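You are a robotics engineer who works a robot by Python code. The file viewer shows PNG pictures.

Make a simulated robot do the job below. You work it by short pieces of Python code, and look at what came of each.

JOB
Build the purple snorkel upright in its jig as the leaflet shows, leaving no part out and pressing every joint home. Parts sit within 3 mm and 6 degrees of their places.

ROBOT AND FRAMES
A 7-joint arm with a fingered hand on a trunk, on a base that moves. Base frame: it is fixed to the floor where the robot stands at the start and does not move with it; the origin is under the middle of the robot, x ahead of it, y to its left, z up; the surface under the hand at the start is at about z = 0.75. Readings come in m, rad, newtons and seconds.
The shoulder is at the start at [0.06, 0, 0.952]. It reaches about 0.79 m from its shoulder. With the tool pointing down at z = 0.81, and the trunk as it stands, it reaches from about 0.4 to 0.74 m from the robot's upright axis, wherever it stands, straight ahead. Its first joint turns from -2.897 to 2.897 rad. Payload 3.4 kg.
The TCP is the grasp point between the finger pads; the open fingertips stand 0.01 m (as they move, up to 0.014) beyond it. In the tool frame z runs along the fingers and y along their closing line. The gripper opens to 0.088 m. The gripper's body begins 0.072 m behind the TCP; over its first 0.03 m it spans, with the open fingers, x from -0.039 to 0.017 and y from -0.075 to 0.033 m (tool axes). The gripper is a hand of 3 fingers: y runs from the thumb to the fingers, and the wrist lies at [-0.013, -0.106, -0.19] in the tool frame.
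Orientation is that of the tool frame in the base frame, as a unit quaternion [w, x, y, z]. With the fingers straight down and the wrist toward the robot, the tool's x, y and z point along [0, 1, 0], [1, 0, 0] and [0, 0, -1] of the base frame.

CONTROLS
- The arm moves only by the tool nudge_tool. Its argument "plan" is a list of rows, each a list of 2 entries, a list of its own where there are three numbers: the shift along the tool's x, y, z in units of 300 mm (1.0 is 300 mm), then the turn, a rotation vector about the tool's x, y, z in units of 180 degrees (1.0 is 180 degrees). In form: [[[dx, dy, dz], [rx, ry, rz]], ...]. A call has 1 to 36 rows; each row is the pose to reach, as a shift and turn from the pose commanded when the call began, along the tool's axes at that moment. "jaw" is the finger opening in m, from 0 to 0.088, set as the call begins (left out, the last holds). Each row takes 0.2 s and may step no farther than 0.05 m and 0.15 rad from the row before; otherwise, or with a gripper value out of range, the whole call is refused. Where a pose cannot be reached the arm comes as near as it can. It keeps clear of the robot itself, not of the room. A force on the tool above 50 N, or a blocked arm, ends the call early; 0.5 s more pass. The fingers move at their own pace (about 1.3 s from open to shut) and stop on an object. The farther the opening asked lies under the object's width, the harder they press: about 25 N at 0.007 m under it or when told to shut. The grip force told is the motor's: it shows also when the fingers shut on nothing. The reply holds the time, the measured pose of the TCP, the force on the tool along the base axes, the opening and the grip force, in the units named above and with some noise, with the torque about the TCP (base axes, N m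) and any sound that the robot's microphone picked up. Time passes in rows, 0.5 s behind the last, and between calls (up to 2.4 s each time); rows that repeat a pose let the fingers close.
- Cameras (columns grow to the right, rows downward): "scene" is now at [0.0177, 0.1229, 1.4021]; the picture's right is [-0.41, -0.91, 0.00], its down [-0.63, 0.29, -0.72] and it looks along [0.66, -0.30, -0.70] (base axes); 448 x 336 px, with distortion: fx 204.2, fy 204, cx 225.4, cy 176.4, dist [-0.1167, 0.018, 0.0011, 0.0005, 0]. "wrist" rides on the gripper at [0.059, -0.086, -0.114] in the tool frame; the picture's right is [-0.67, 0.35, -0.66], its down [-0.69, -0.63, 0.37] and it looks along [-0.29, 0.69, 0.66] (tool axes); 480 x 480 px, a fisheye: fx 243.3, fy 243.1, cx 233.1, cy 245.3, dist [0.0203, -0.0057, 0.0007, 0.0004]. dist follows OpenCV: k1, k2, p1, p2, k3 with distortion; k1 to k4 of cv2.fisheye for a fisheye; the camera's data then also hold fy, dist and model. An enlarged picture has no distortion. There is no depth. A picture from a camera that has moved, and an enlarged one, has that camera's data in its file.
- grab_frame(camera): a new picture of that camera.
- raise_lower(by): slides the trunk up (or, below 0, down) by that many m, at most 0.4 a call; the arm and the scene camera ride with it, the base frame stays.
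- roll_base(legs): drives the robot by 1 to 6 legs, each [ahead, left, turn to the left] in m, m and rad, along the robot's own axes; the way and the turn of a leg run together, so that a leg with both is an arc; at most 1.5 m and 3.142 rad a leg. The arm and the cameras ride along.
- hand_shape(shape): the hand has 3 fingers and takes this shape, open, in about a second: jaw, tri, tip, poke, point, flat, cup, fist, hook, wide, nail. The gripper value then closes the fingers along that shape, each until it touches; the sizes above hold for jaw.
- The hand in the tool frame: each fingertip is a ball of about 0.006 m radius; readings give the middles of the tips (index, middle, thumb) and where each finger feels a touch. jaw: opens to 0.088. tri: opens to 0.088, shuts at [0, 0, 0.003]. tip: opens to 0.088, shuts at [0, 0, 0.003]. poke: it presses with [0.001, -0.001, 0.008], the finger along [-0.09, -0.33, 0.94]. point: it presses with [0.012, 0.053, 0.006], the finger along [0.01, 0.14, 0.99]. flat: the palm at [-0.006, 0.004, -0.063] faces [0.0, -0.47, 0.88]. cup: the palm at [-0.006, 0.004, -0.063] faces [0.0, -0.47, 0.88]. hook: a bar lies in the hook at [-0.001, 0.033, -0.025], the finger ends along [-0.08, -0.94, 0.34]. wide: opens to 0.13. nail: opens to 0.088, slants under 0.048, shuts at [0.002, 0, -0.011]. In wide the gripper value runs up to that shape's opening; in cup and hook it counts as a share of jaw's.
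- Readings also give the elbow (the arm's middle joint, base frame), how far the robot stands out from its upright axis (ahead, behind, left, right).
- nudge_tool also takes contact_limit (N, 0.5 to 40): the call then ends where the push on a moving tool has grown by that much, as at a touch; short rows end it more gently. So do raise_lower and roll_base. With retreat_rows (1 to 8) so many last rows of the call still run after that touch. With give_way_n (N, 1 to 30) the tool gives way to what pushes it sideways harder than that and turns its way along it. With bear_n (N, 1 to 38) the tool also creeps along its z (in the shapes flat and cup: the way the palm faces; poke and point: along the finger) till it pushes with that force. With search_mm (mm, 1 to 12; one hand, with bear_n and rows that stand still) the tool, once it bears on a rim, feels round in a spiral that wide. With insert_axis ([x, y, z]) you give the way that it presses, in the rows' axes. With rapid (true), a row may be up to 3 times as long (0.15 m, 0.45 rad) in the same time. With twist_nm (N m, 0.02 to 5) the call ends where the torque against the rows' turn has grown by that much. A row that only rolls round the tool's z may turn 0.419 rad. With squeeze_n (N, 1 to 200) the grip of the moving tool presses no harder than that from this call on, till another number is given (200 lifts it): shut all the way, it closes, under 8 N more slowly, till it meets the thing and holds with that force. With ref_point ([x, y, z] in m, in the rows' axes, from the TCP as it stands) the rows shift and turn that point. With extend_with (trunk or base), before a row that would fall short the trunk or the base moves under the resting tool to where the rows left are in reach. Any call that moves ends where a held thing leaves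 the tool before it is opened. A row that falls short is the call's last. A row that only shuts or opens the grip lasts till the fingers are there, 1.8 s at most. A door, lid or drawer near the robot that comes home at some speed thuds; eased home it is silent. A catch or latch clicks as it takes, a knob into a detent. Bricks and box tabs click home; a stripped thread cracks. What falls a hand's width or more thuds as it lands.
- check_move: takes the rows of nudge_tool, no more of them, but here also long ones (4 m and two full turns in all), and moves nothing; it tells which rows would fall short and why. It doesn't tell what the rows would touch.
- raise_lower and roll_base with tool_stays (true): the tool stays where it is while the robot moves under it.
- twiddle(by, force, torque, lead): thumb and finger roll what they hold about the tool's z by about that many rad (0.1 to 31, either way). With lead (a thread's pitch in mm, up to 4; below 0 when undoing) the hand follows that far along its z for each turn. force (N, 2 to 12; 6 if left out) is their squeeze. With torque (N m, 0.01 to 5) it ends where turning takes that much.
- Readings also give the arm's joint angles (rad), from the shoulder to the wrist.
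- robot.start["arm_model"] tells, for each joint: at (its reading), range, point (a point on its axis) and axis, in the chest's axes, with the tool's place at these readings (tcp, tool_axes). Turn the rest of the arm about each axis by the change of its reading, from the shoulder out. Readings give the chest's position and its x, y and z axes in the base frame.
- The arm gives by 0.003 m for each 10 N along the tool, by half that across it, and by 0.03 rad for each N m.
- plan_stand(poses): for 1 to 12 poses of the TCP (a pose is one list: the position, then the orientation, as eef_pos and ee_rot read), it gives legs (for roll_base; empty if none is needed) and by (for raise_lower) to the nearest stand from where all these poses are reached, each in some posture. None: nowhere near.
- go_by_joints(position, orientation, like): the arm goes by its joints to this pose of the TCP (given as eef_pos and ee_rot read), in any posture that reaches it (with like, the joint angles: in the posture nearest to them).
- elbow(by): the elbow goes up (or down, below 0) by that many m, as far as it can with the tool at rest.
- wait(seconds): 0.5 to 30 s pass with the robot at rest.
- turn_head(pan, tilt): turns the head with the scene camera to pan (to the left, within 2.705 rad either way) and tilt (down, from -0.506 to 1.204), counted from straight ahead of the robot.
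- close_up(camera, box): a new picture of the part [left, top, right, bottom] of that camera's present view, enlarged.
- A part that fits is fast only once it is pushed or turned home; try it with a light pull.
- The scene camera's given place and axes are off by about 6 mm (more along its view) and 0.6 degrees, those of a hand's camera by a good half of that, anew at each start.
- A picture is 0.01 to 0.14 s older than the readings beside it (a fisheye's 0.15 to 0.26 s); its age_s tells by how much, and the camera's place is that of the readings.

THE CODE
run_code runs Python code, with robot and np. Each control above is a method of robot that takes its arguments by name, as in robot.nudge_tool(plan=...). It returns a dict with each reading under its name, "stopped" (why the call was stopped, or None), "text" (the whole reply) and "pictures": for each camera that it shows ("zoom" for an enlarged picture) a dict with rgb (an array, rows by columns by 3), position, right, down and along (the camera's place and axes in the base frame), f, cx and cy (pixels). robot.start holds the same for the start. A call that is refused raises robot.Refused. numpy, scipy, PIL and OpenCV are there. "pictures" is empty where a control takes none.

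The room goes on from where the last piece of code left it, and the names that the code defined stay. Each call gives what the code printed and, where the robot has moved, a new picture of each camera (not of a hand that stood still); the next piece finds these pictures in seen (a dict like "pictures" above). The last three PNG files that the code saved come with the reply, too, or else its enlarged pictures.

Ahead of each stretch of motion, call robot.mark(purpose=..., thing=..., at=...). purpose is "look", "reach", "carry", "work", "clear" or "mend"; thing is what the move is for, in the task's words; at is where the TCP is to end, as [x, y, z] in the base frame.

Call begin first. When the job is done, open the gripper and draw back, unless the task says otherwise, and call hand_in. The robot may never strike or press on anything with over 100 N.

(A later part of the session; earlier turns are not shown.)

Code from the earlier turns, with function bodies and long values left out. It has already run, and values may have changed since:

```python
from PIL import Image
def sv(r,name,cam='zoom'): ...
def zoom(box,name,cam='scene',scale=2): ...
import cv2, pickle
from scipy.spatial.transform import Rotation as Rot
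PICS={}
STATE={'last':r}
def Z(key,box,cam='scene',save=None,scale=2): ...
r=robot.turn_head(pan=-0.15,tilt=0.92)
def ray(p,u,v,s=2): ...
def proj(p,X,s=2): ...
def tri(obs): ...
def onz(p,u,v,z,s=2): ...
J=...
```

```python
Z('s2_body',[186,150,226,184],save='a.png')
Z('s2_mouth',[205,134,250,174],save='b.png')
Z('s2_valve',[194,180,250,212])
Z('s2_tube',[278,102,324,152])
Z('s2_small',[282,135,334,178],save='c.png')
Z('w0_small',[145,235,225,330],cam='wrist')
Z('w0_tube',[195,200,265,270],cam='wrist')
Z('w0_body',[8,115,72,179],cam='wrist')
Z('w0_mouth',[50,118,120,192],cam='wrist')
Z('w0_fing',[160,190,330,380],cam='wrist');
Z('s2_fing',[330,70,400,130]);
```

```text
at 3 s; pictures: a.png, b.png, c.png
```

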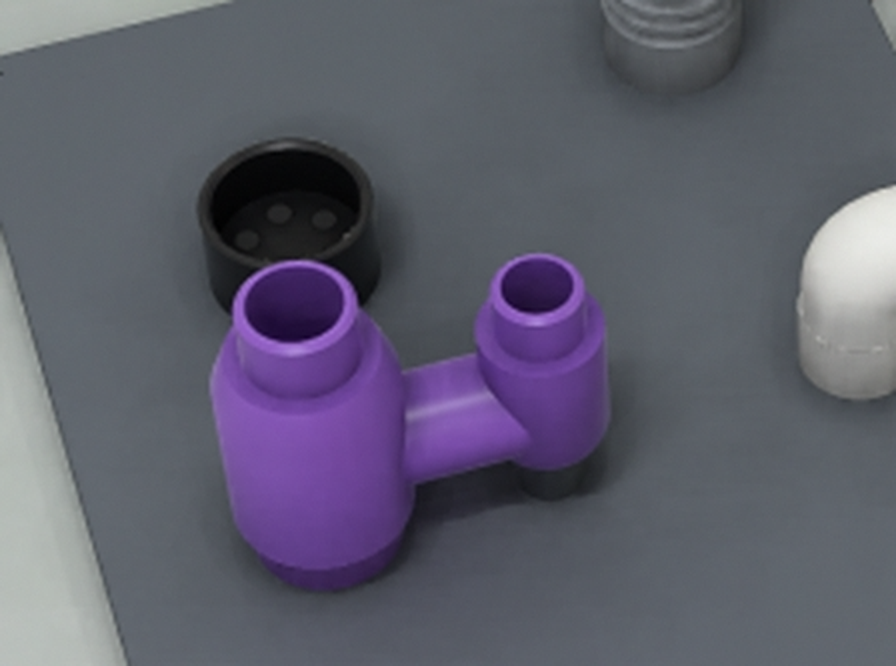

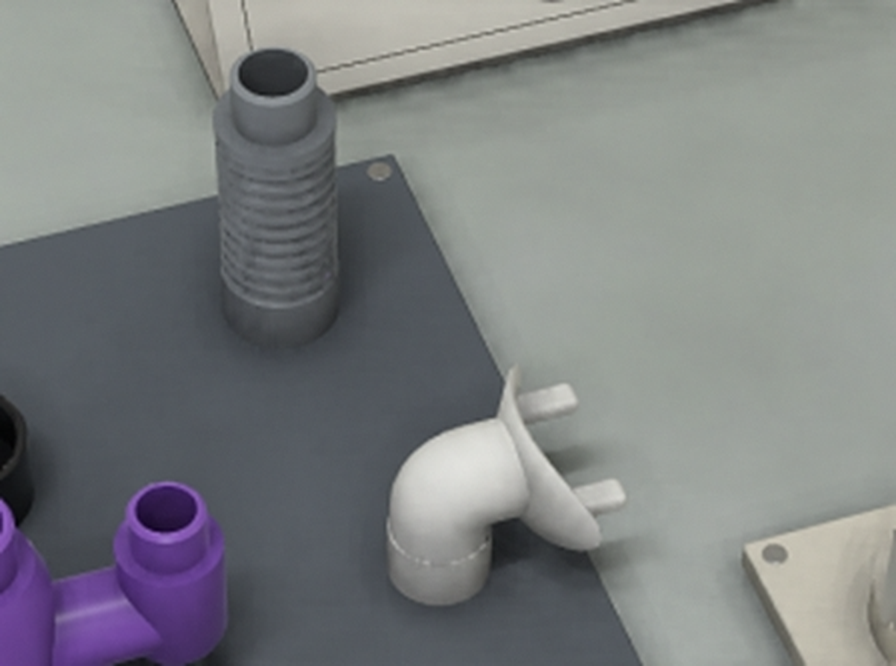

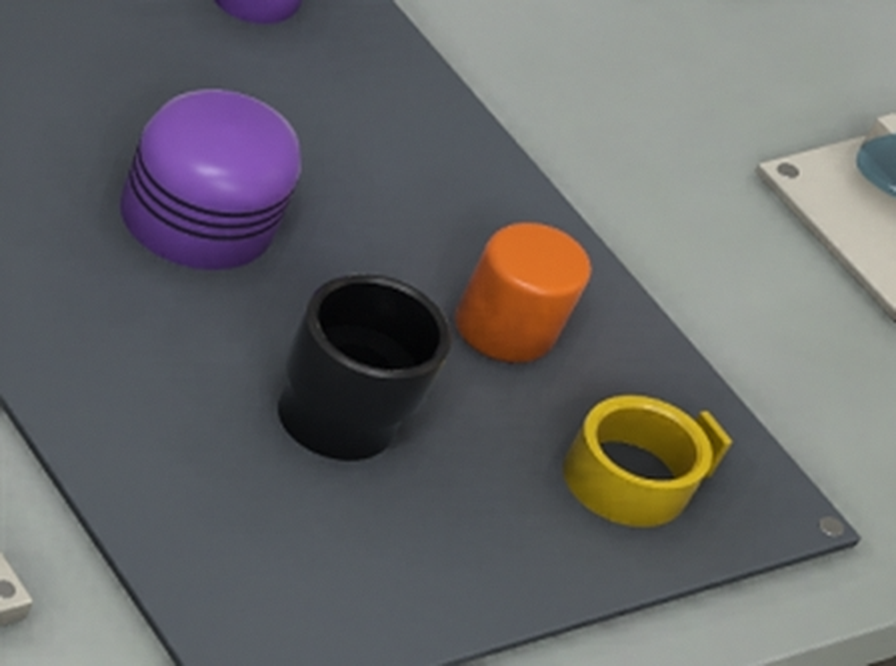

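```python
from scipy.optimize import least_squares
from scipy import ndimage as ndi
def big(key,s=2):
    p=PICS[key]; im=Image.fromarray(p['rgb']); return np.array(im.resize((im.width*s,im.height*s),Image.LANCZOS))
def blob(key,u,v,R):
    im=big(key).astype(float).mean(2)
    u0,v0=int(round(u)),int(round(v)); w=int(R*1.5)+2
    sub=im[max(v0-w,0):v0+w+1,max(u0-w,0):u0+w+1]; ou,ov=max(u0-w,0),max(v0-w,0)
    yy,xx=np.mgrid[:sub.shape[0],:sub.shape[1]]; rr=np.hypot(xx+ou-u,yy+ov-v)
    c=np.median(sub[rr<R*0.45]); b=np.median(sub[(rr>R*1.15)&(rr<R*1.5)])
    m=((sub-b)/(c-b)>0.5)&(rr<R*1.35)
    lab,n=ndi.label(m); l=lab[v0-ov,u0-ou]
    if l==0: return u,v
    m=ndi.binary_fill_holes(lab==l)
    return xx[m].mean()+ou,yy[m].mean()+ov
OBS=[]
def add(key,name,u,v,R=None):
    if R:
        u2,v2=blob(key,u,v,R)
        if np.hypot(u2-u,v2-v)>0.3*R+0.5: print('blob off',key,name,u,v,u2,v2)
        else: u,v=u2,v2
    OBS.append((key,name,u,v))
for k,(a,b,c) in J.items():
    add('s2_jig',k,*a,R=12 if k[0]=='s' and k!='sFR' else None); add('w0_jig',k,*b,R=17 if k in('sNL','sNR','sFR') else None)
for n,uv in dict(mFL=(167,164),mFR=(521,81),mNL=(309,640),mNR=(730,516)).items(): add('s2_left',n,*uv,R=7)
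for n,uv in dict(mFL=(568,323),mFR=(901,582),mNR=(486,895)).items(): add('w0_left',n,*uv,R=8)
for n,uv in dict(rFL=(459,54),rNL=(98,607),qA=(909,437),qB=(891,514),tFL=(800,652),tNL=(902,913)).items(): add('w0_right',n,*uv,R=7 if n!='rNL' else 11)
for n,uv in dict(rFL=(121,290),rNL=(353,632),rNR=(650,544),qA=(535,213),qB=(580,258),tFL=(628,366),tNL=(717,460)).items(): add('s2_right',n,*uv,R=5)
add('s2_mouth','mFR',379,171,R=11); add('s2_small','rNR',831,526,R=11); add('s2_small','tFL',787,170,R=10)
CAL={'scene':np.zeros(6),'wrist':np.zeros(6)}
def cam(p,cal=None):
    if isinstance(p,str): p=PICS[p]
    c=(cal or CAL)[p['cam']]
    R=np.stack([p['right'],p['down'],p['along']],1)
    U,_,Vt=np.linalg.svd(R); R=U@Vt
    return np.array(p['position'])+R@c[:3], R@Rot.from_rotvec(c[3:]).as_matrix()
def ray(p,u,v,s=2):
    if isinstance(p,str): p=PICS[p]
    o,R=cam(p)
    u=(u+0.5)/s-0.5; v=(v+0.5)/s-0.5
    d=R@np.array([(u-p['cx'])/p['f'],(v-p['cy'])/p['f'],1])
    return o,d/np.linalg.norm(d)
def proj(p,X,s=2,cal=None):
    if isinstance(p,str): p=PICS[p]
    o,R=cam(p,cal)
    d=(np.atleast_2d(X)-o)@R
    u=p['cx']+p['f']*d[:,0]/d[:,2]; v=p['cy']+p['f']*d[:,1]/d[:,2]
    return np.stack([(u+0.5)*s-0.5,(v+0.5)*s-0.5],-1)
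LM={}
GROUPS=[['sFL','sNL','sNR','sFR'],['pL','pF','pN'],['mFL','mFR','mNL','mNR','rFL','rNL','rNR']]
EXTRA=[]
def BA(verbose=True):
    names=sorted({o[1] for o in OBS})
    for n in names:
        if n not in LM:
            o=[o for o in OBS if o[1]==n][0]; LM[n]=onz(o[0],o[2],o[3],0.81 if n[0]=='p' else 0.755)
    x0=np.concatenate([CAL['scene'],CAL['wrist']]+[LM[n] for n in names])
    def res(x,det=False):
        cal={'scene':x[:6],'wrist':x[6:12]}; L={n:x[12+3*i:15+3*i] for i,n in enumerate(names)}
        r=[]
        for key,n,u,v in OBS:
            p=PICS[key]; dist=np.linalg.norm(L[n]-p['position'])
            sig=np.hypot(0.7,2*p['f']*np.hypot(0.0004,0.00015/dist))
            r+=list((proj(p,L[n],cal=cal)[0]-[u,v])/sig)
        no=len(r)
        r+=list(x[:6]/[.004,.004,.007,.007,.007,.007])+list(x[6:12]/[.0022,.0022,.004,.004,.004,.004])
        for g in GROUPS:
            g=[n for n in g if n in L]
            zs=np.array([L[n][2] for n in g]); r+=list((zs-zs.mean())/0.0001)
        for f in EXTRA: r+=list(f(cal,L))
        for n in names: r.append((L[n][2]-0.76)/0.2)
        return np.array(r)
    s=least_squares(res,x0,x_scale=1e-3,loss='soft_l1',f_scale=2)
    x=s.x; CAL['scene']=x[:6];CAL['wrist']=x[6:12]
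    cov=np.linalg.inv(s.jac.T@s.jac); sd=np.sqrt(np.diag(cov))
    for i,n in enumerate(names): LM[n]=x[12+3*i:15+3*i]
    r=res(x)
    print('scene',x[:6]*1e3,'sd',sd[:6]*1e3); print('wrist',x[6:12]*1e3,'sd',sd[6:12]*1e3); print('rms',np.sqrt(np.mean(r[:2*len(OBS)]**2)))
    if verbose:
        for i,n in enumerate(names): print(n,LM[n],sd[12+3*i:15+3*i]*1e3)
    for i,o in enumerate(OBS):
        if np.hypot(*r[2*i:2*i+2])>2.5: print('  big',o,r[2*i:2*i+2])
BA()
for k in ['w0_fing','s2_fing']: Image.fromarray(big(k)).save(k+'.png')
```

```text
scene [ -2.469   -2.5714   4.1173 -12.1747  15.0673   1.7353] sd [3.6896 2.9202 5.3657 3.9885 4.4842 3.2709]
wrist [ -0.0483   1.0604  -1.3658   2.5092 -12.9799   0.2393] sd [2.1043 2.1112 3.8987 3.4647 5.695  3.1967]
rms 10.886208839014266
mFL [0.6134 0.2258 0.7721] [8.457  6.1764 8.237 ]
mFR [0.6439 0.0502 0.7721] [8.8384 4.0422 8.2363]
mNL [0.3498 0.1798 0.7721] [4.6839 5.0612 8.2364]
mNR [0.3805 0.0031 0.7721] [4.951  3.161  8.2345]
pF [ 0.4945 -0.0741  0.8277] [6.1371 2.8983 7.2572]
pL [ 0.4719 -0.0423  0.8277] [5.827  2.9349 7.2566]
pN [ 0.4608 -0.0803  0.8277] [5.6658 2.8249 7.2567]
qA [ 0.6893 -0.4054  0.7893] [12.3252  8.2078 10.2601]
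qB [ 0.6445 -0.4126  0.7904] [11.2865  8.2697 10.2389]
rFL [ 0.6765 -0.1396  0.7721] [9.4048 3.5914 8.2372]
rNL [ 0.414  -0.1873  0.7721] [5.2862 3.3004 8.2358]
rNR [ 0.4446 -0.3641  0.7721] [5.8187 5.3845 8.2364]
sFL [ 0.5008 -0.0217  0.7758] [6.4696 3.1872 8.1055]
sFR [ 0.5191 -0.1285  0.7758] [6.7235 3.1295 8.1066]
sNL [ 0.4362 -0.0336  0.7758] [5.5702 3.013  8.1048]
sNR [ 0.4548 -0.1401  0.7758] [5.7912 3.0435 8.106 ]
tFL [ 0.561  -0.4052  0.7831] [8.8624 7.3587 9.6368]
tNL [ 0.5701 -0.5903  0.6611] [10.1632 12.0062 13.6057]
  big ('w0_right', 'tNL', np.float64(902.0267857142857), np.float64(912.7678571428571)) [-0.4876 -3.994 ]
  big ('s2_right', 'tNL', np.float64(716.4354838709677), np.float64(459.4516129032258)) [93.4324  1.5046]
at 3 s; pictures: w0_fing.png, s2_fing.png
```

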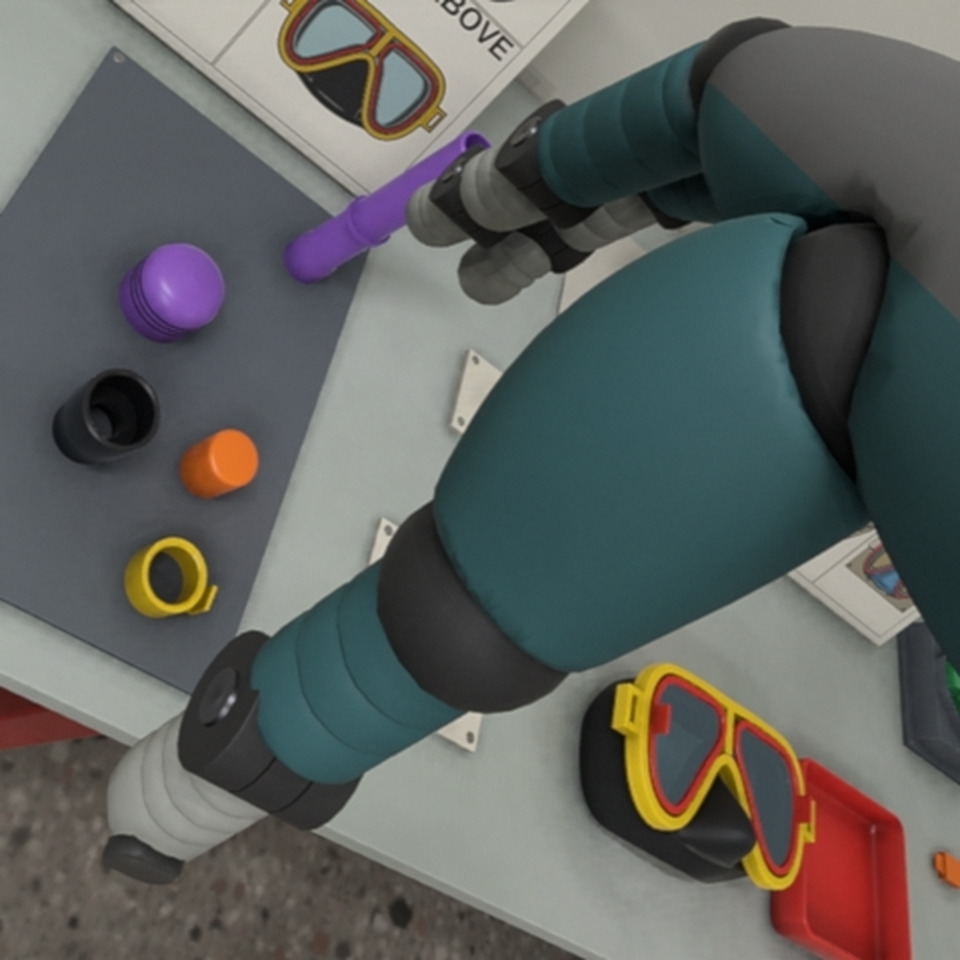

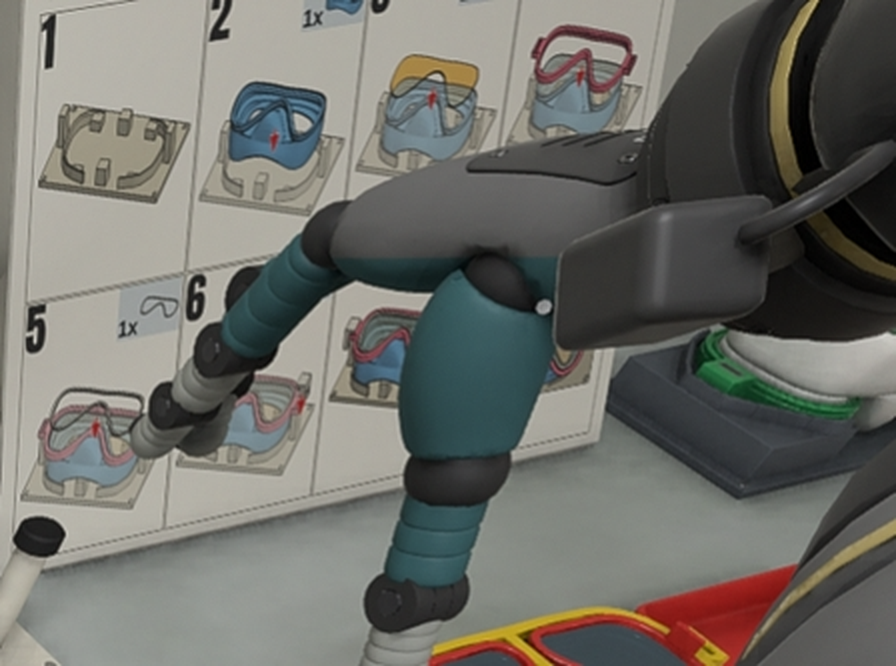

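```python
OBS[:]=[o for o in OBS if o[1]!='tNL']; LM.pop('tNL')
CAL['scene']*=0;CAL['wrist']*=0
BA()
def Rq(q): return Rot.from_quat([q[1],q[2],q[3],q[0]]).as_matrix()
WR=None
def toolpose(st): return np.array(st['eef_pos']),Rq(st['ee_rot'])
def draw(key,circles=(),pts=(),lines=(),name='a.png',s=2,gamma=1.0,crop=None):
    im=big(key,s)
    if gamma!=1: im=(255*(im/255.)**gamma).astype(np.uint8)
    im=np.ascontiguousarray(im)
    t=np.linspace(0,2*np.pi,48,endpoint=False)
    for c in circles:
        C,r=np.array(c[0]),c[1]; Rm=c[2] if len(c)>2 else np.eye(3)
        uv=proj(key,C+r*(np.outer(np.cos(t),Rm[:,0])+np.outer(np.sin(t),Rm[:,1])),s)
        for u,v in uv: cv2.circle(im,(int(u*16),int(v*16)),16,(0,255,0),-1,cv2.LINE_AA,4)
    for P in pts:
        u,v=proj(key,P[0],s)[0]; rad=P[1]*s*PICS[key]['f']/((P[0]-cam(key)[0])@cam(key)[1][:,2])
        cv2.circle(im,(int(u*16),int(v*16)),int(rad*16),(255,0,0),1,cv2.LINE_AA,4); cv2.circle(im,(int(u*16),int(v*16)),24,(255,0,0),-1,cv2.LINE_AA,4)
    for a,b in lines:
        uv=proj(key,np.array([a,b]),s); cv2.line(im,tuple((uv[0]*16).astype(int)),tuple((uv[1]*16).astype(int)),(0,255,255),1,cv2.LINE_AA,4)
    if crop: im=im[crop[1]:crop[3],crop[0]:crop[2]]
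    Image.fromarray(im).save(name)
def tips(key):
    st=PICS[key]['state']; p,R=toolpose(st); return [(p+R@np.array(t),0.006) for t in st['fingertips']]
draw('w0_fing',pts=tips('w0_fing'),name='a.png'); draw('s2_fing',pts=tips('s2_fing'),name='b.png')
```

```text
scene [-0.025   0.7182  0.7307 -5.0167  7.0785  3.3793] sd [3.4257 2.7347 5.0466 2.8219 3.9523 3.1839]
wrist [ 0.171  -0.1216 -0.0581  2.8568 -1.126   0.268 ] sd [2.0923 2.0115 3.8072 3.3419 3.3408 3.107 ]
rms 0.2369897682692153
mFL [0.6303 0.2321 0.7601] [7.6338 5.7867 7.8986]
mFR [0.6618 0.052  0.7601] [8.008  3.6989 7.8984]
mNL [0.3582 0.1839 0.7601] [4.1493 4.7522 7.8983]
mNR [0.3896 0.0036 0.7601] [4.4116 2.8635 7.8962]
pF [ 0.5056 -0.0755  0.8188] [5.641  2.5933 6.9901]
pL [ 0.4823 -0.0429  0.8188] [5.3448 2.6397 6.9895]
pN [ 0.4709 -0.0817  0.8188] [5.2053 2.5357 6.9897]
qA [ 0.7262 -0.4291  0.7616] [11.444   7.3238 10.0652]
qB [ 0.6785 -0.4368  0.7623] [10.4993  7.4334 10.0496]
rFL [ 0.6958 -0.1434  0.7601] [8.518  3.1117 7.899 ]
rNL [ 0.4239 -0.1915  0.7601] [4.8134 2.9871 7.8979]
rNR [ 0.4556 -0.3713  0.7601] [5.3298 4.9466 7.8983]
sFL [ 0.5133 -0.0219  0.7644] [5.8709 2.8653 7.7913]
sFR [ 0.5322 -0.1315  0.7644] [6.1316 2.7643 7.7923]
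sNL [ 0.4467 -0.0339  0.7644] [5.0327 2.7078 7.7907]
sNR [ 0.4658 -0.1432  0.7644] [5.2772 2.7173 7.7918]
tFL [ 0.5863 -0.4254  0.7583] [8.1975 6.6975 9.4064]
at 3 s; pictures: a.png, b.png
```

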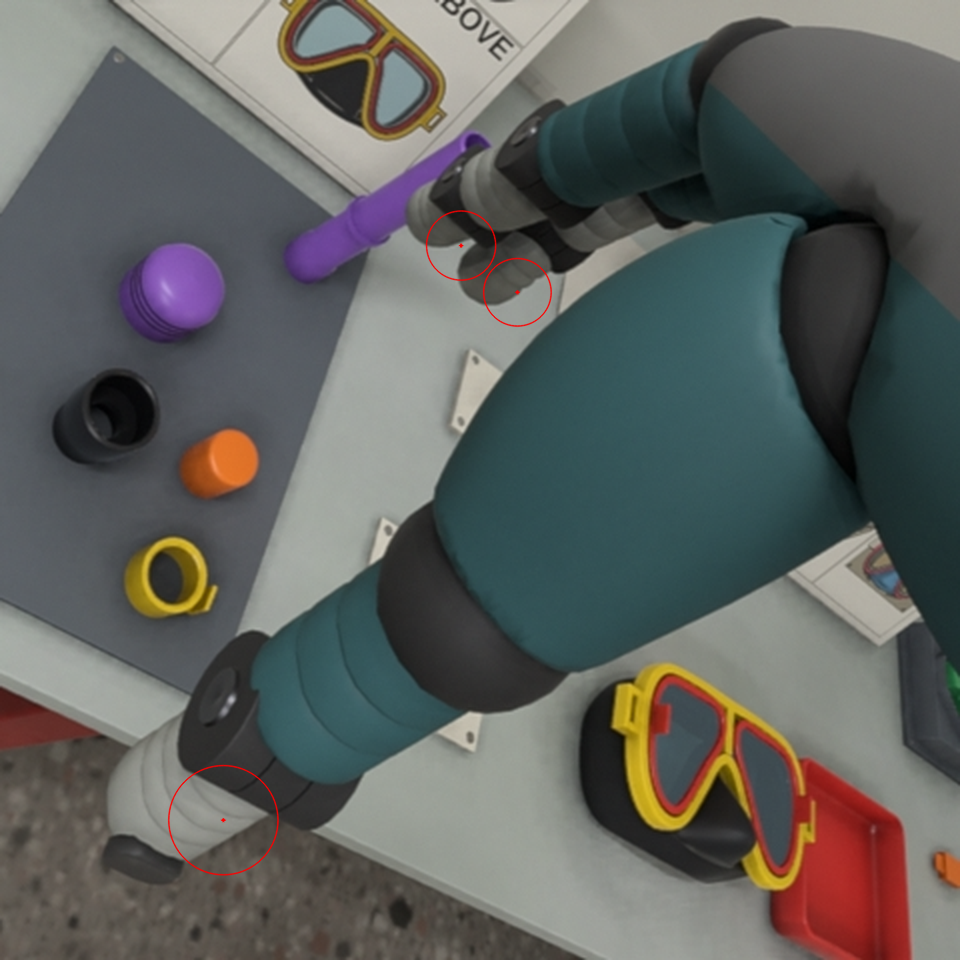

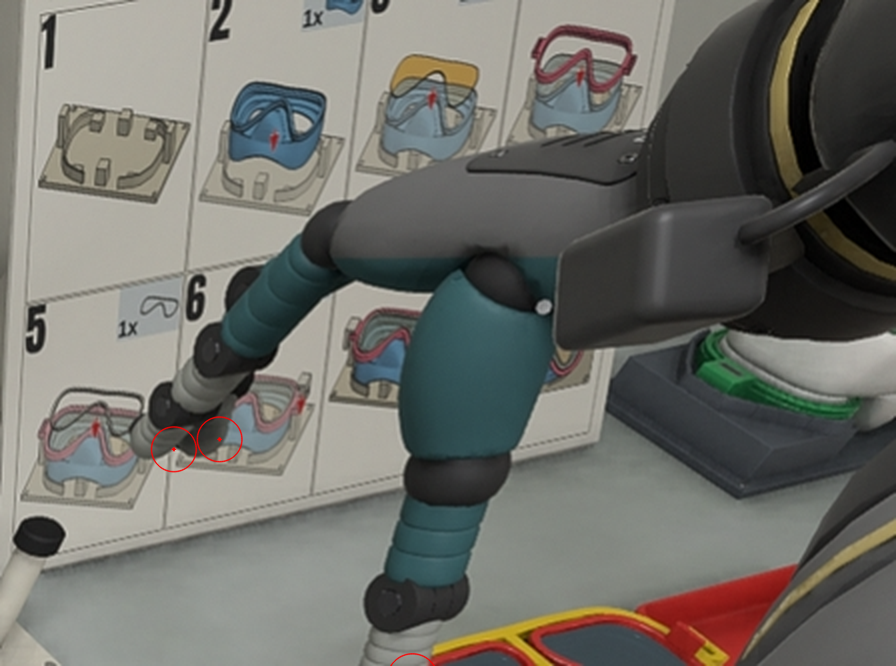

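```python
T={'cap':[('s2_body',287,208),('w0_left',547,418)],
'bodyA':[('s2_body',296,305),('w0_left',360,356)],
'bodyB':[('s2_body',538,287),('w0_left',499,475)],
'hose':[('s2_mouth',273,74),('w0_left',819,458)],
'valve':[('s2_left',440,474),('w0_left',245,603)],
'dome':[('s2_small',221,148),('w0_right',540,341)],
'housing':[('s2_small',379,326),('w0_right',461,500)],
'float':[('s2_small',538,258),('w0_right',602,559)],
'clip':[('s2_small',647,440),('w0_right',527,704)],
'tube':[('s2_right',441,68),('w0_right',906,163)]}
Rpx={'cap':88,'bodyA':63,'bodyB':48,'hose':43,'valve':11,'dome':81,'housing':71,'float':52,'clip':65,'tube':24}
P0={}
for k,o in T.items():
    X,e=tri(o); P0[k]=X; key=o[0][0]
    rad=Rpx[k]/2/PICS[key]['f']*((X-cam(key)[0])@cam(key)[1][:,2])
    print(k,X,e,'h',round(X[2]-LM['mFL'][2],4),'r',round(rad,4))
jc=(LM['pL']+LM['pF']+LM['pN'])/3; print(jc,[np.linalg.norm((LM[k]-jc)[:2]) for k in['pL','pF','pN']],[np.degrees(np.arctan2(*(LM[k]-jc)[1::-1])) for k in['pL','pF','pN']])
d=LM['sFR']+LM['sNR']-LM['sFL']-LM['sNL']; print(np.degrees(np.arctan2(d[1],d[0])))
d=P0['bodyB']-P0['bodyA']; print(d,np.degrees(np.arctan2(d[1],d[0])))
for k in ['w0_body','w0_mouth','w0_small']: Image.fromarray((255*(big(k)/255.)**0.7).astype(np.uint8)).save(k+'.png')
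```

```text
cap [0.5635 0.1697 0.7814] [0.01, 0.01] h 0.0213 r 0.0179
bodyA [0.4956 0.1679 0.8296] [0.38, 0.38] h 0.0695 r 0.0116
bodyB [0.5034 0.123  0.8174] [0.5, 0.5] h 0.0573 r 0.009
hose [0.6163 0.0838 0.8388] [0.82, 0.82] h 0.0786 r 0.0102
valve [0.4161 0.123  0.7805] [0.03, 0.03] h 0.0204 r 0.0046
dome [ 0.5923 -0.2438  0.7875] [0.41, 0.41] h 0.0273 r 0.023
housing [ 0.5108 -0.2539  0.7987] [0.36, 0.36] h 0.0385 r 0.0188
float [ 0.535  -0.312   0.7909] [0.2, 0.2] h 0.0308 r 0.0142
clip [ 0.4775 -0.3208  0.7798] [0.39, 0.39] h 0.0196 r 0.0173
tube [ 0.6702 -0.2876  0.9183] [0.13, 0.13] h 0.1581 r 0.0129
[ 0.4863 -0.0667  0.8188] [np.float64(0.02410838217298946), np.float64(0.021219283414759076), np.float64(0.02149677541784872)] [np.float64(99.43865352442305), np.float64(-24.374870871771673), np.float64(-135.65895893373178)]
-80.13846589653208
[ 0.0078 -0.0449 -0.0122] -80.14824260071416
at 3 s; pictures: w0_body.png, w0_mouth.png, w0_small.png
```

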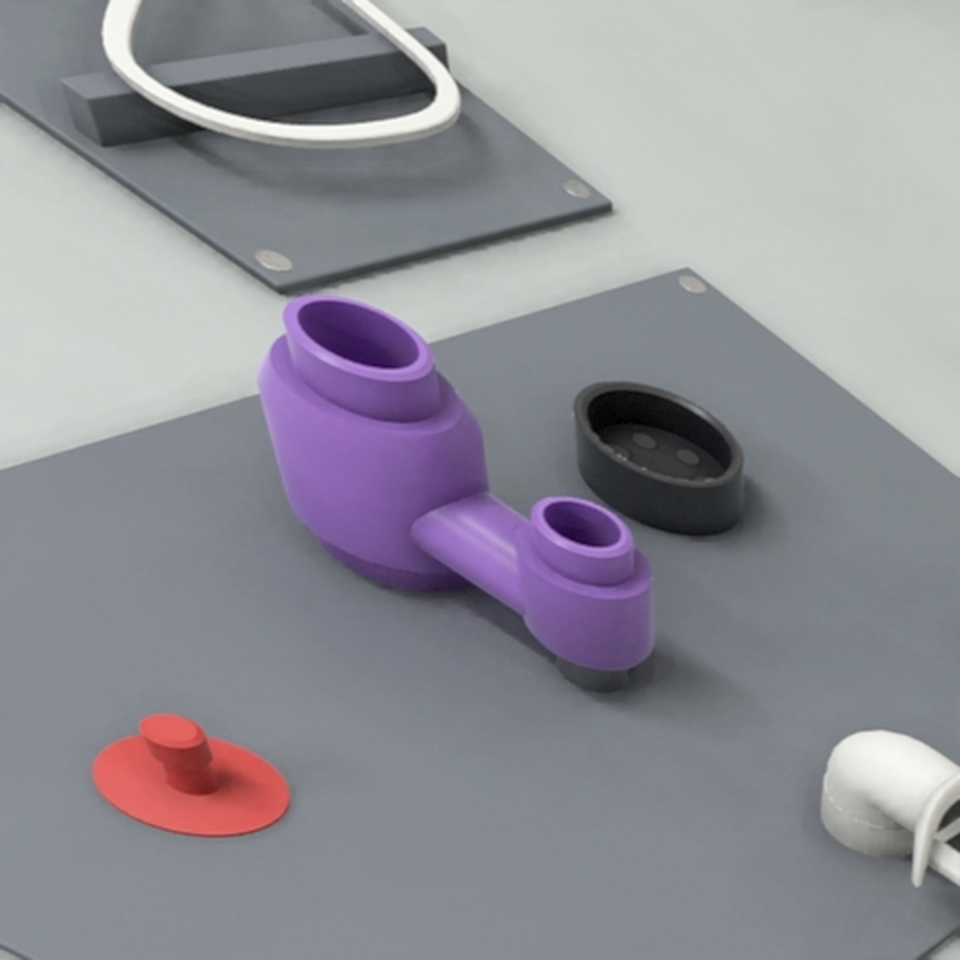

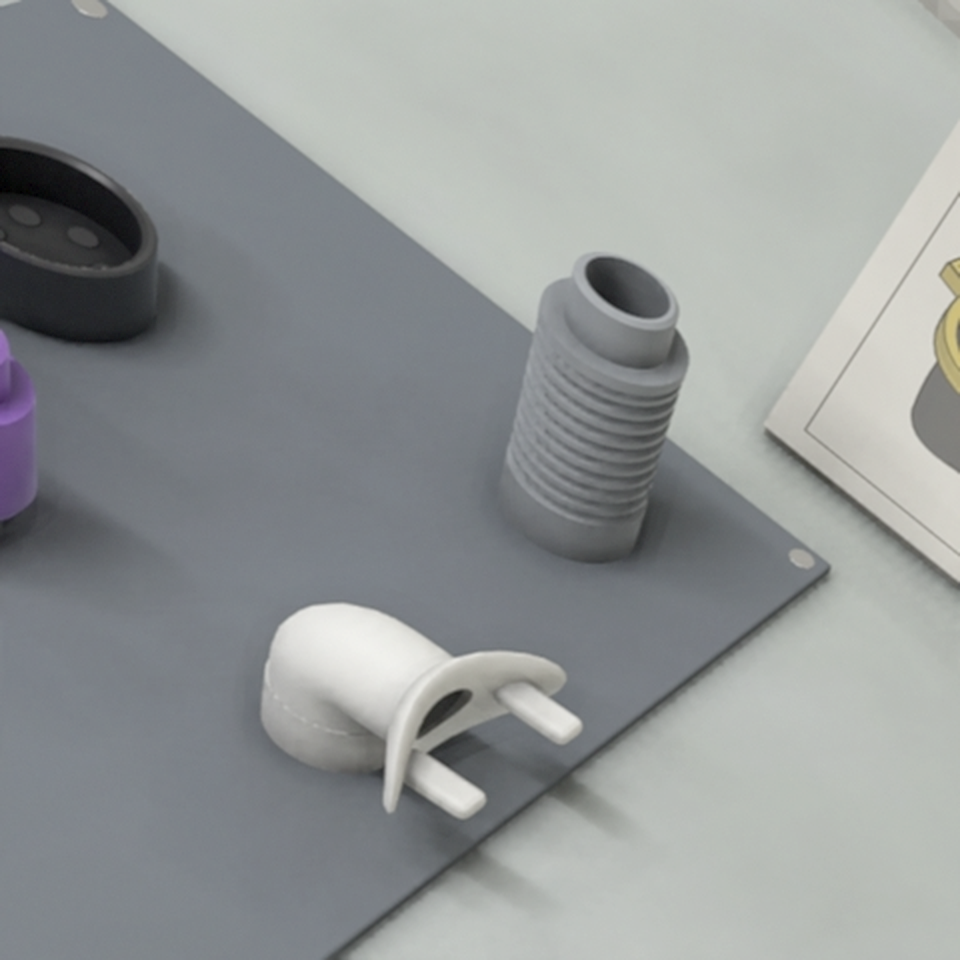

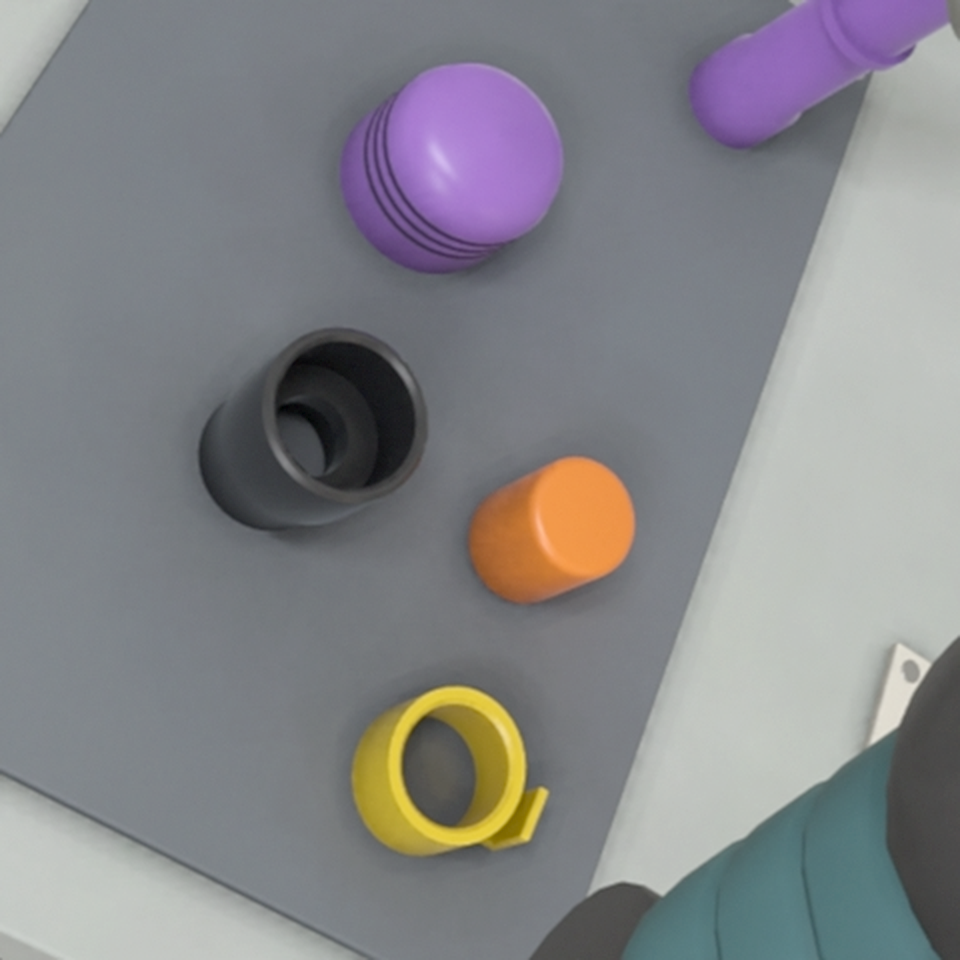

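```python
from scipy.spatial.transform import Slerp
from scipy.interpolate import CubicSpline, PchipInterpolator
R0=np.array([[0,1,0],[1,0,0],[0,0,-1.]])
def Rt(yaw=0,tilt=0,pitch=0):
    # yaw: direction of tool y in base (deg); tilt: about tool y; pitch about tool x
    return Rot.from_euler('z',yaw,degrees=True).as_matrix()@R0@Rot.from_euler('y',tilt,degrees=True).as_matrix()@Rot.from_euler('x',pitch,degrees=True).as_matrix()
def quat(R):
    q=Rot.from_matrix(R).as_quat(); return [q[3],q[0],q[1],q[2]]
def cur(): return toolpose(STATE['last'])
def rel(p,R,p0=None,R0_=None):
    if p0 is None: p0,R0_=cur()
    return [list(map(float,R0_.T@(np.array(p)-p0)/0.3)),list(map(float,Rot.from_matrix(R0_.T@R).as_rotvec()/np.pi))]
def show(r,keys=('t','eef_pos','ee_rot','ft_force','moment','gripper_width','grasp_force','fingertips','joint angles','elbow')):
    print(r['text'] if keys is None else '\n'.join(l for l in r['text'].split('\n') if not l.startswith(('trunk','robot x','stands','chest','head','shape'))))
for nm,p,R in [('cap',[0.5635,0.17,0.78],Rt(-20)),('cap',[0.5635,0.17,0.78],Rt(10)),('jig',[0.486,-0.065,0.785],Rt(10)),('valve',[0.416,0.123,0.78],Rt(10)),('tube',[0.67,-0.2876,0.9],Rt(-20)),('top',[0.486,-0.065,1.15],Rt(0))]:
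    print(nm,robot.check_move(plan=[rel(p,R)])['text'])
print([tri([('s2_body',*a),('w0_body',*b)]) for a,b in [((280,214),(644,440)),((323,219),(688,457))]])
robot.mark(purpose='reach',thing='black purge cap',at=[0.5635,0.17,0.78])
r=robot.hand_shape(shape='tip'); STATE['last']=r; show(r)
Z('w0_tip',[160,190,330,380],cam='wrist'); Z('s2_tip',[330,75,400,140])
draw('w0_tip',pts=tips('w0_tip'),name='a.png'); draw('s2_tip',pts=tips('s2_tip'),name='b.png')
```

```text
cap every row is in reach
fingertips at the last pose, as now bent (base frame): [[0.611, 0.158, 0.777], [0.607, 0.145, 0.776], [0.516, 0.187, 0.778]]
cap every row is in reach
fingertips at the last pose, as now bent (base frame): [[0.611, 0.184, 0.777], [0.614, 0.17, 0.776], [0.514, 0.162, 0.778]]
jig every row is in reach
fingertips at the last pose, as now bent (base frame): [[0.533, -0.051, 0.782], [0.537, -0.065, 0.781], [0.437, -0.073, 0.784]]
valve every row is in reach
fingertips at the last pose, as now bent (base frame): [[0.463, 0.137, 0.777], [0.467, 0.123, 0.776], [0.367, 0.115, 0.779]]
tube would fall short: row 1 (row 1: the arm is stretched; short by 0.018 m and 0.017 rad; the last pose is in reach with the trunk moved by 0.1 m; with extend_with the robot looks for a place from which the rows are in reach)
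fingertips at the last pose, as now bent (base frame): [[0.718, -0.299, 0.897], [0.714, -0.313, 0.896], [0.623, -0.27, 0.898]]
top every row is in reach
fingertips at the last pose, as now bent (base frame): [[0.536, -0.06, 1.147], [0.537, -0.074, 1.146], [0.437, -0.065, 1.149]]
[(array([0.5615, 0.1709, 0.78  ]), [1.36, 1.36]), (array([0.5653, 0.1633, 0.7776]), [1.9, 1.9])]
t: 3.9
eef_pos: [0.3547, -0.2237, 1.1023]
ee_rot: [0.001, 0.707, 0.707, 0.001]
ft_force: [-0.2, -1.0, -0.3]
moment: [0.02, -0.04, 0.03]
gripper_width: 0.0858
grasp_force: 0.2
fingertips: [[-0.0005, 0.0474, 0.0019], [-0.0082, -0.0017, -0.0348], [-0.0005, -0.0491, 0.0005]]
joint angles: [0.599, -0.136, -0.258, 1.562, 0.461, 1.29, -0.897]
elbow: [0.0508, -0.0081, 1.2145]
at 4 s; pictures: scene, wrist, a.png, b.png
```

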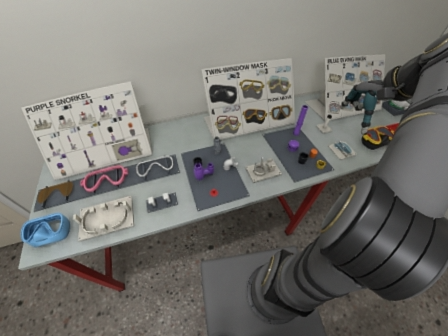

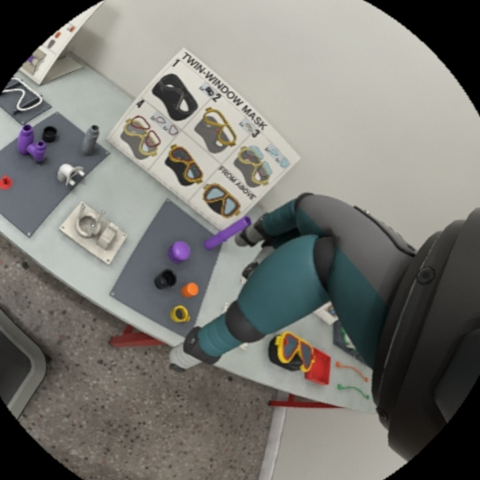

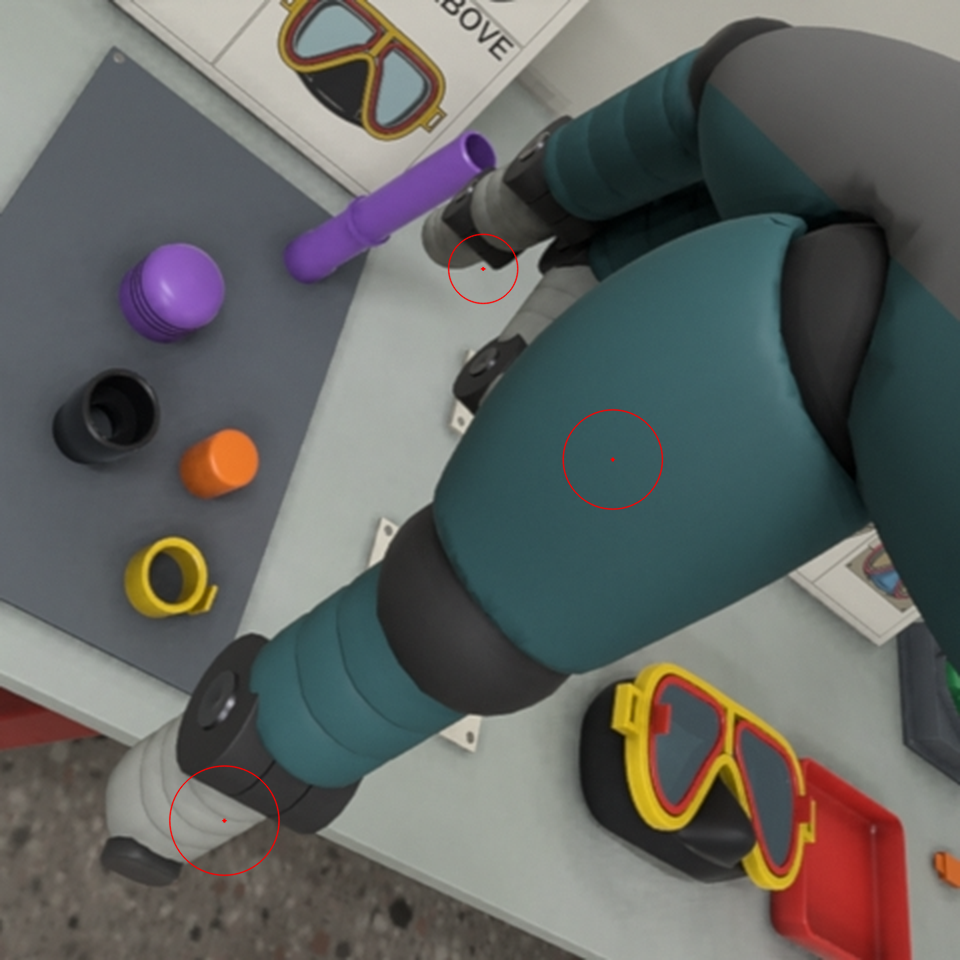

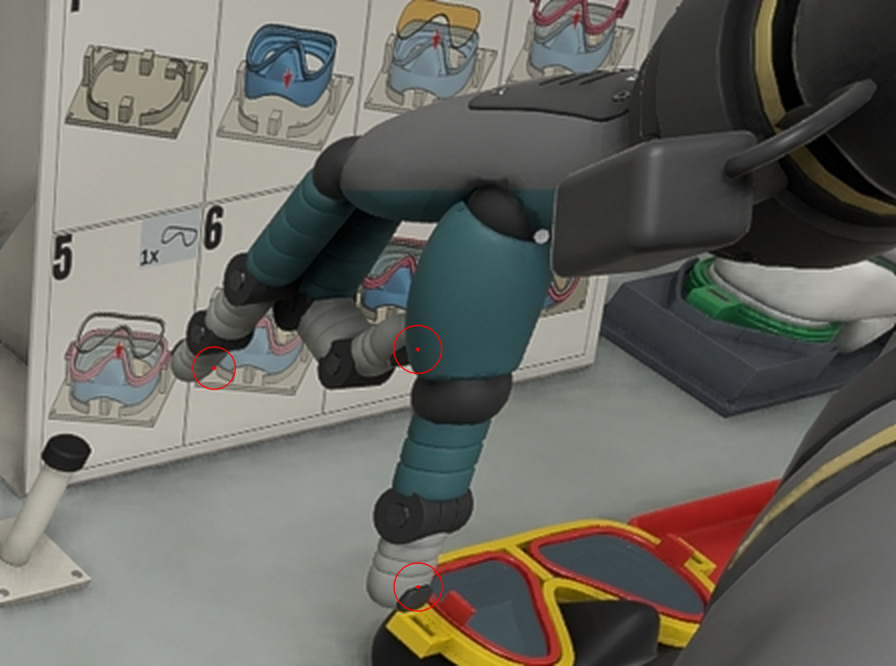

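```python
LOG=[]
def path(wps,vmax=0.042,wmax=0.125,start=None,ease=1.0):
    p0,R0_=start or cur()
    P=[p0]+[np.array(w[0],float) for w in wps]; Rs=[R0_]+[w[1] for w in wps]
    P=np.array(P)
    rv=[np.zeros(3)]
    ang=[Rot.from_matrix(Rs[i].T@Rs[i+1]).magnitude() for i in range(len(Rs)-1)]
    seg=np.maximum(np.maximum(np.linalg.norm(np.diff(P,axis=0),axis=1)/vmax,np.array(ang)/wmax),1e-3)
    s=np.r_[0,np.cumsum(seg)]
    fp=PchipInterpolator(s,P,axis=0) if len(P)>2 else (lambda t: P[0]+np.outer(t/s[-1],P[1]-P[0]))
    sl=Slerp(s,Rot.from_matrix(np.array(Rs)))
    tt=np.linspace(0,s[-1],600); pp=fp(tt); rr=sl(tt)
    ds=np.maximum(np.linalg.norm(np.diff(pp,axis=0),axis=1)/vmax,(rr[:-1].inv()*rr[1:]).magnitude()/wmax)+1e-9
    L=np.r_[0,np.cumsum(ds)]
    n=max(2,int(np.ceil(L[-1]+1.4*ease)))
    k=np.arange(n)+0.5; w=np.minimum(1,np.minimum(k,n-k)/(1.5*ease+1e-6))
    while L[-1]/w.sum()>1.0:
        n+=1; k=np.arange(n)+0.5; w=np.minimum(1,np.minimum(k,n-k)/(1.5*ease+1e-6))
    l=np.cumsum(w)/w.sum()*L[-1]
    t=np.clip(np.interp(l,L,tt),0,s[-1])
    return [(p,R) for p,R in zip(fp(t),sl(t).as_matrix())]
def run(poses,quiet=False,**kw):
    p0,R0_=cur()
    rows=[rel(p,R,p0,R0_) for p,R in poses]
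    r=robot.nudge_tool(plan=rows,**kw); STATE['last']=r; LOG.append({k:v for k,v in r.items() if k!='pictures'})
    if not quiet:
        show(r); p,R=cur(); print('rows',len(rows),'err mm',(p-poses[-1][0])*1e3,'deg',np.degrees(Rot.from_matrix(R@poses[-1][1].T).as_rotvec()))
    return r
def go(wps,vmax=0.042,wmax=0.125,hold=0,**kw):
    ps=path(wps,vmax,wmax); return run(ps+[ps[-1]]*hold,**kw)
def chk(wps):
    p0,R0_=cur(); print(robot.check_move(plan=[rel(p,R,p0,R0_) for p,R in path(wps)])['text'])
wp=[([0.47,-0.03,0.93],Rt(8,-5))]
chk(wp)
robot.mark(purpose='reach',thing='black purge cap',at=[0.5635,0.17,0.78])
r=go(wp,jaw=0.052)
```

```text
every row is in reach
fingertips at the last pose, as now bent (base frame): [[0.518, -0.023, 0.927], [0.468, -0.035, 0.966], [0.421, -0.037, 0.929]]
t: 6.9
eef_pos: [0.472, -0.0343, 0.9291]
ee_rot: [0.033, 0.655, 0.755, -0.027]
ft_force: [0.5, 0.5, -0.4]
moment: [-0.03, 0.0, -0.03]
gripper_width: 0.0508
grasp_force: 0.1
fingertips: [[0.0001, 0.0324, 0.003], [-0.0079, -0.0033, -0.0389], [0.0001, -0.033, 0.0019]]
joint angles: [0.358, -0.086, 0.202, 2.075, 0.255, 0.518, -0.501]
elbow: [0.0731, 0.0015, 1.2178]
joints allow a turn about the tool's z of: [0.0, -2.443]
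rows 9 err mm [ 2.  -4.3 -0.9] deg [ 0.1353 -0.1231  0.1196]
at 7 s; pictures: scene, wrist
```

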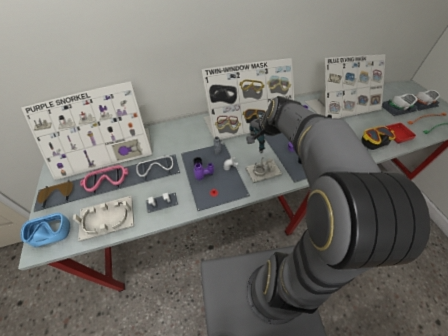

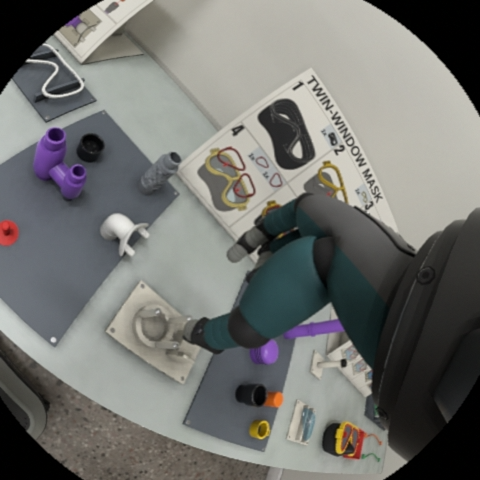

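```python
def fresh():
    r=robot.grab_frame(camera='wrist')
    if 'eef_pos' in r: STATE['last']=r
    return r
r=fresh(); print(r['text']); print({k:v for k,v in r['pictures']['wrist'].items() if k!='rgb'})
Z('w1_jig',[100,275,212,387],cam='wrist',save='a.png')
Z('w1_left',[20,100,190,270],cam='wrist',save='b.png')
Z('w1_right',[175,330,315,465],cam='wrist',save='c.png')
Z('w1_near',[10,280,110,380],cam='wrist')
Z('w1_fing',[170,200,310,370],cam='wrist')
Z('s3_fing',[235,105,305,180])
print(PICS['w1_jig']['position'])
```

```text
taken
{'position': array([0.3775, 0.0215, 1.0357]), 'right': array([ 0.4285, -0.5555,  0.7126]), 'down': array([-0.5216, -0.7961, -0.3069]), 'along': array([ 0.7378, -0.2401, -0.6309]), 'f': 243.3, 'cx': 233.1, 'cy': 245.3, 'fy': 243.1, 'dist': array([ 0.0203, -0.0057,  0.0007,  0.0004]), 'model': 'fisheye', 'age_s': 0.193}
[0.3775 0.0215 1.0357]
at 7 s; pictures: a.png, b.png, c.png
```

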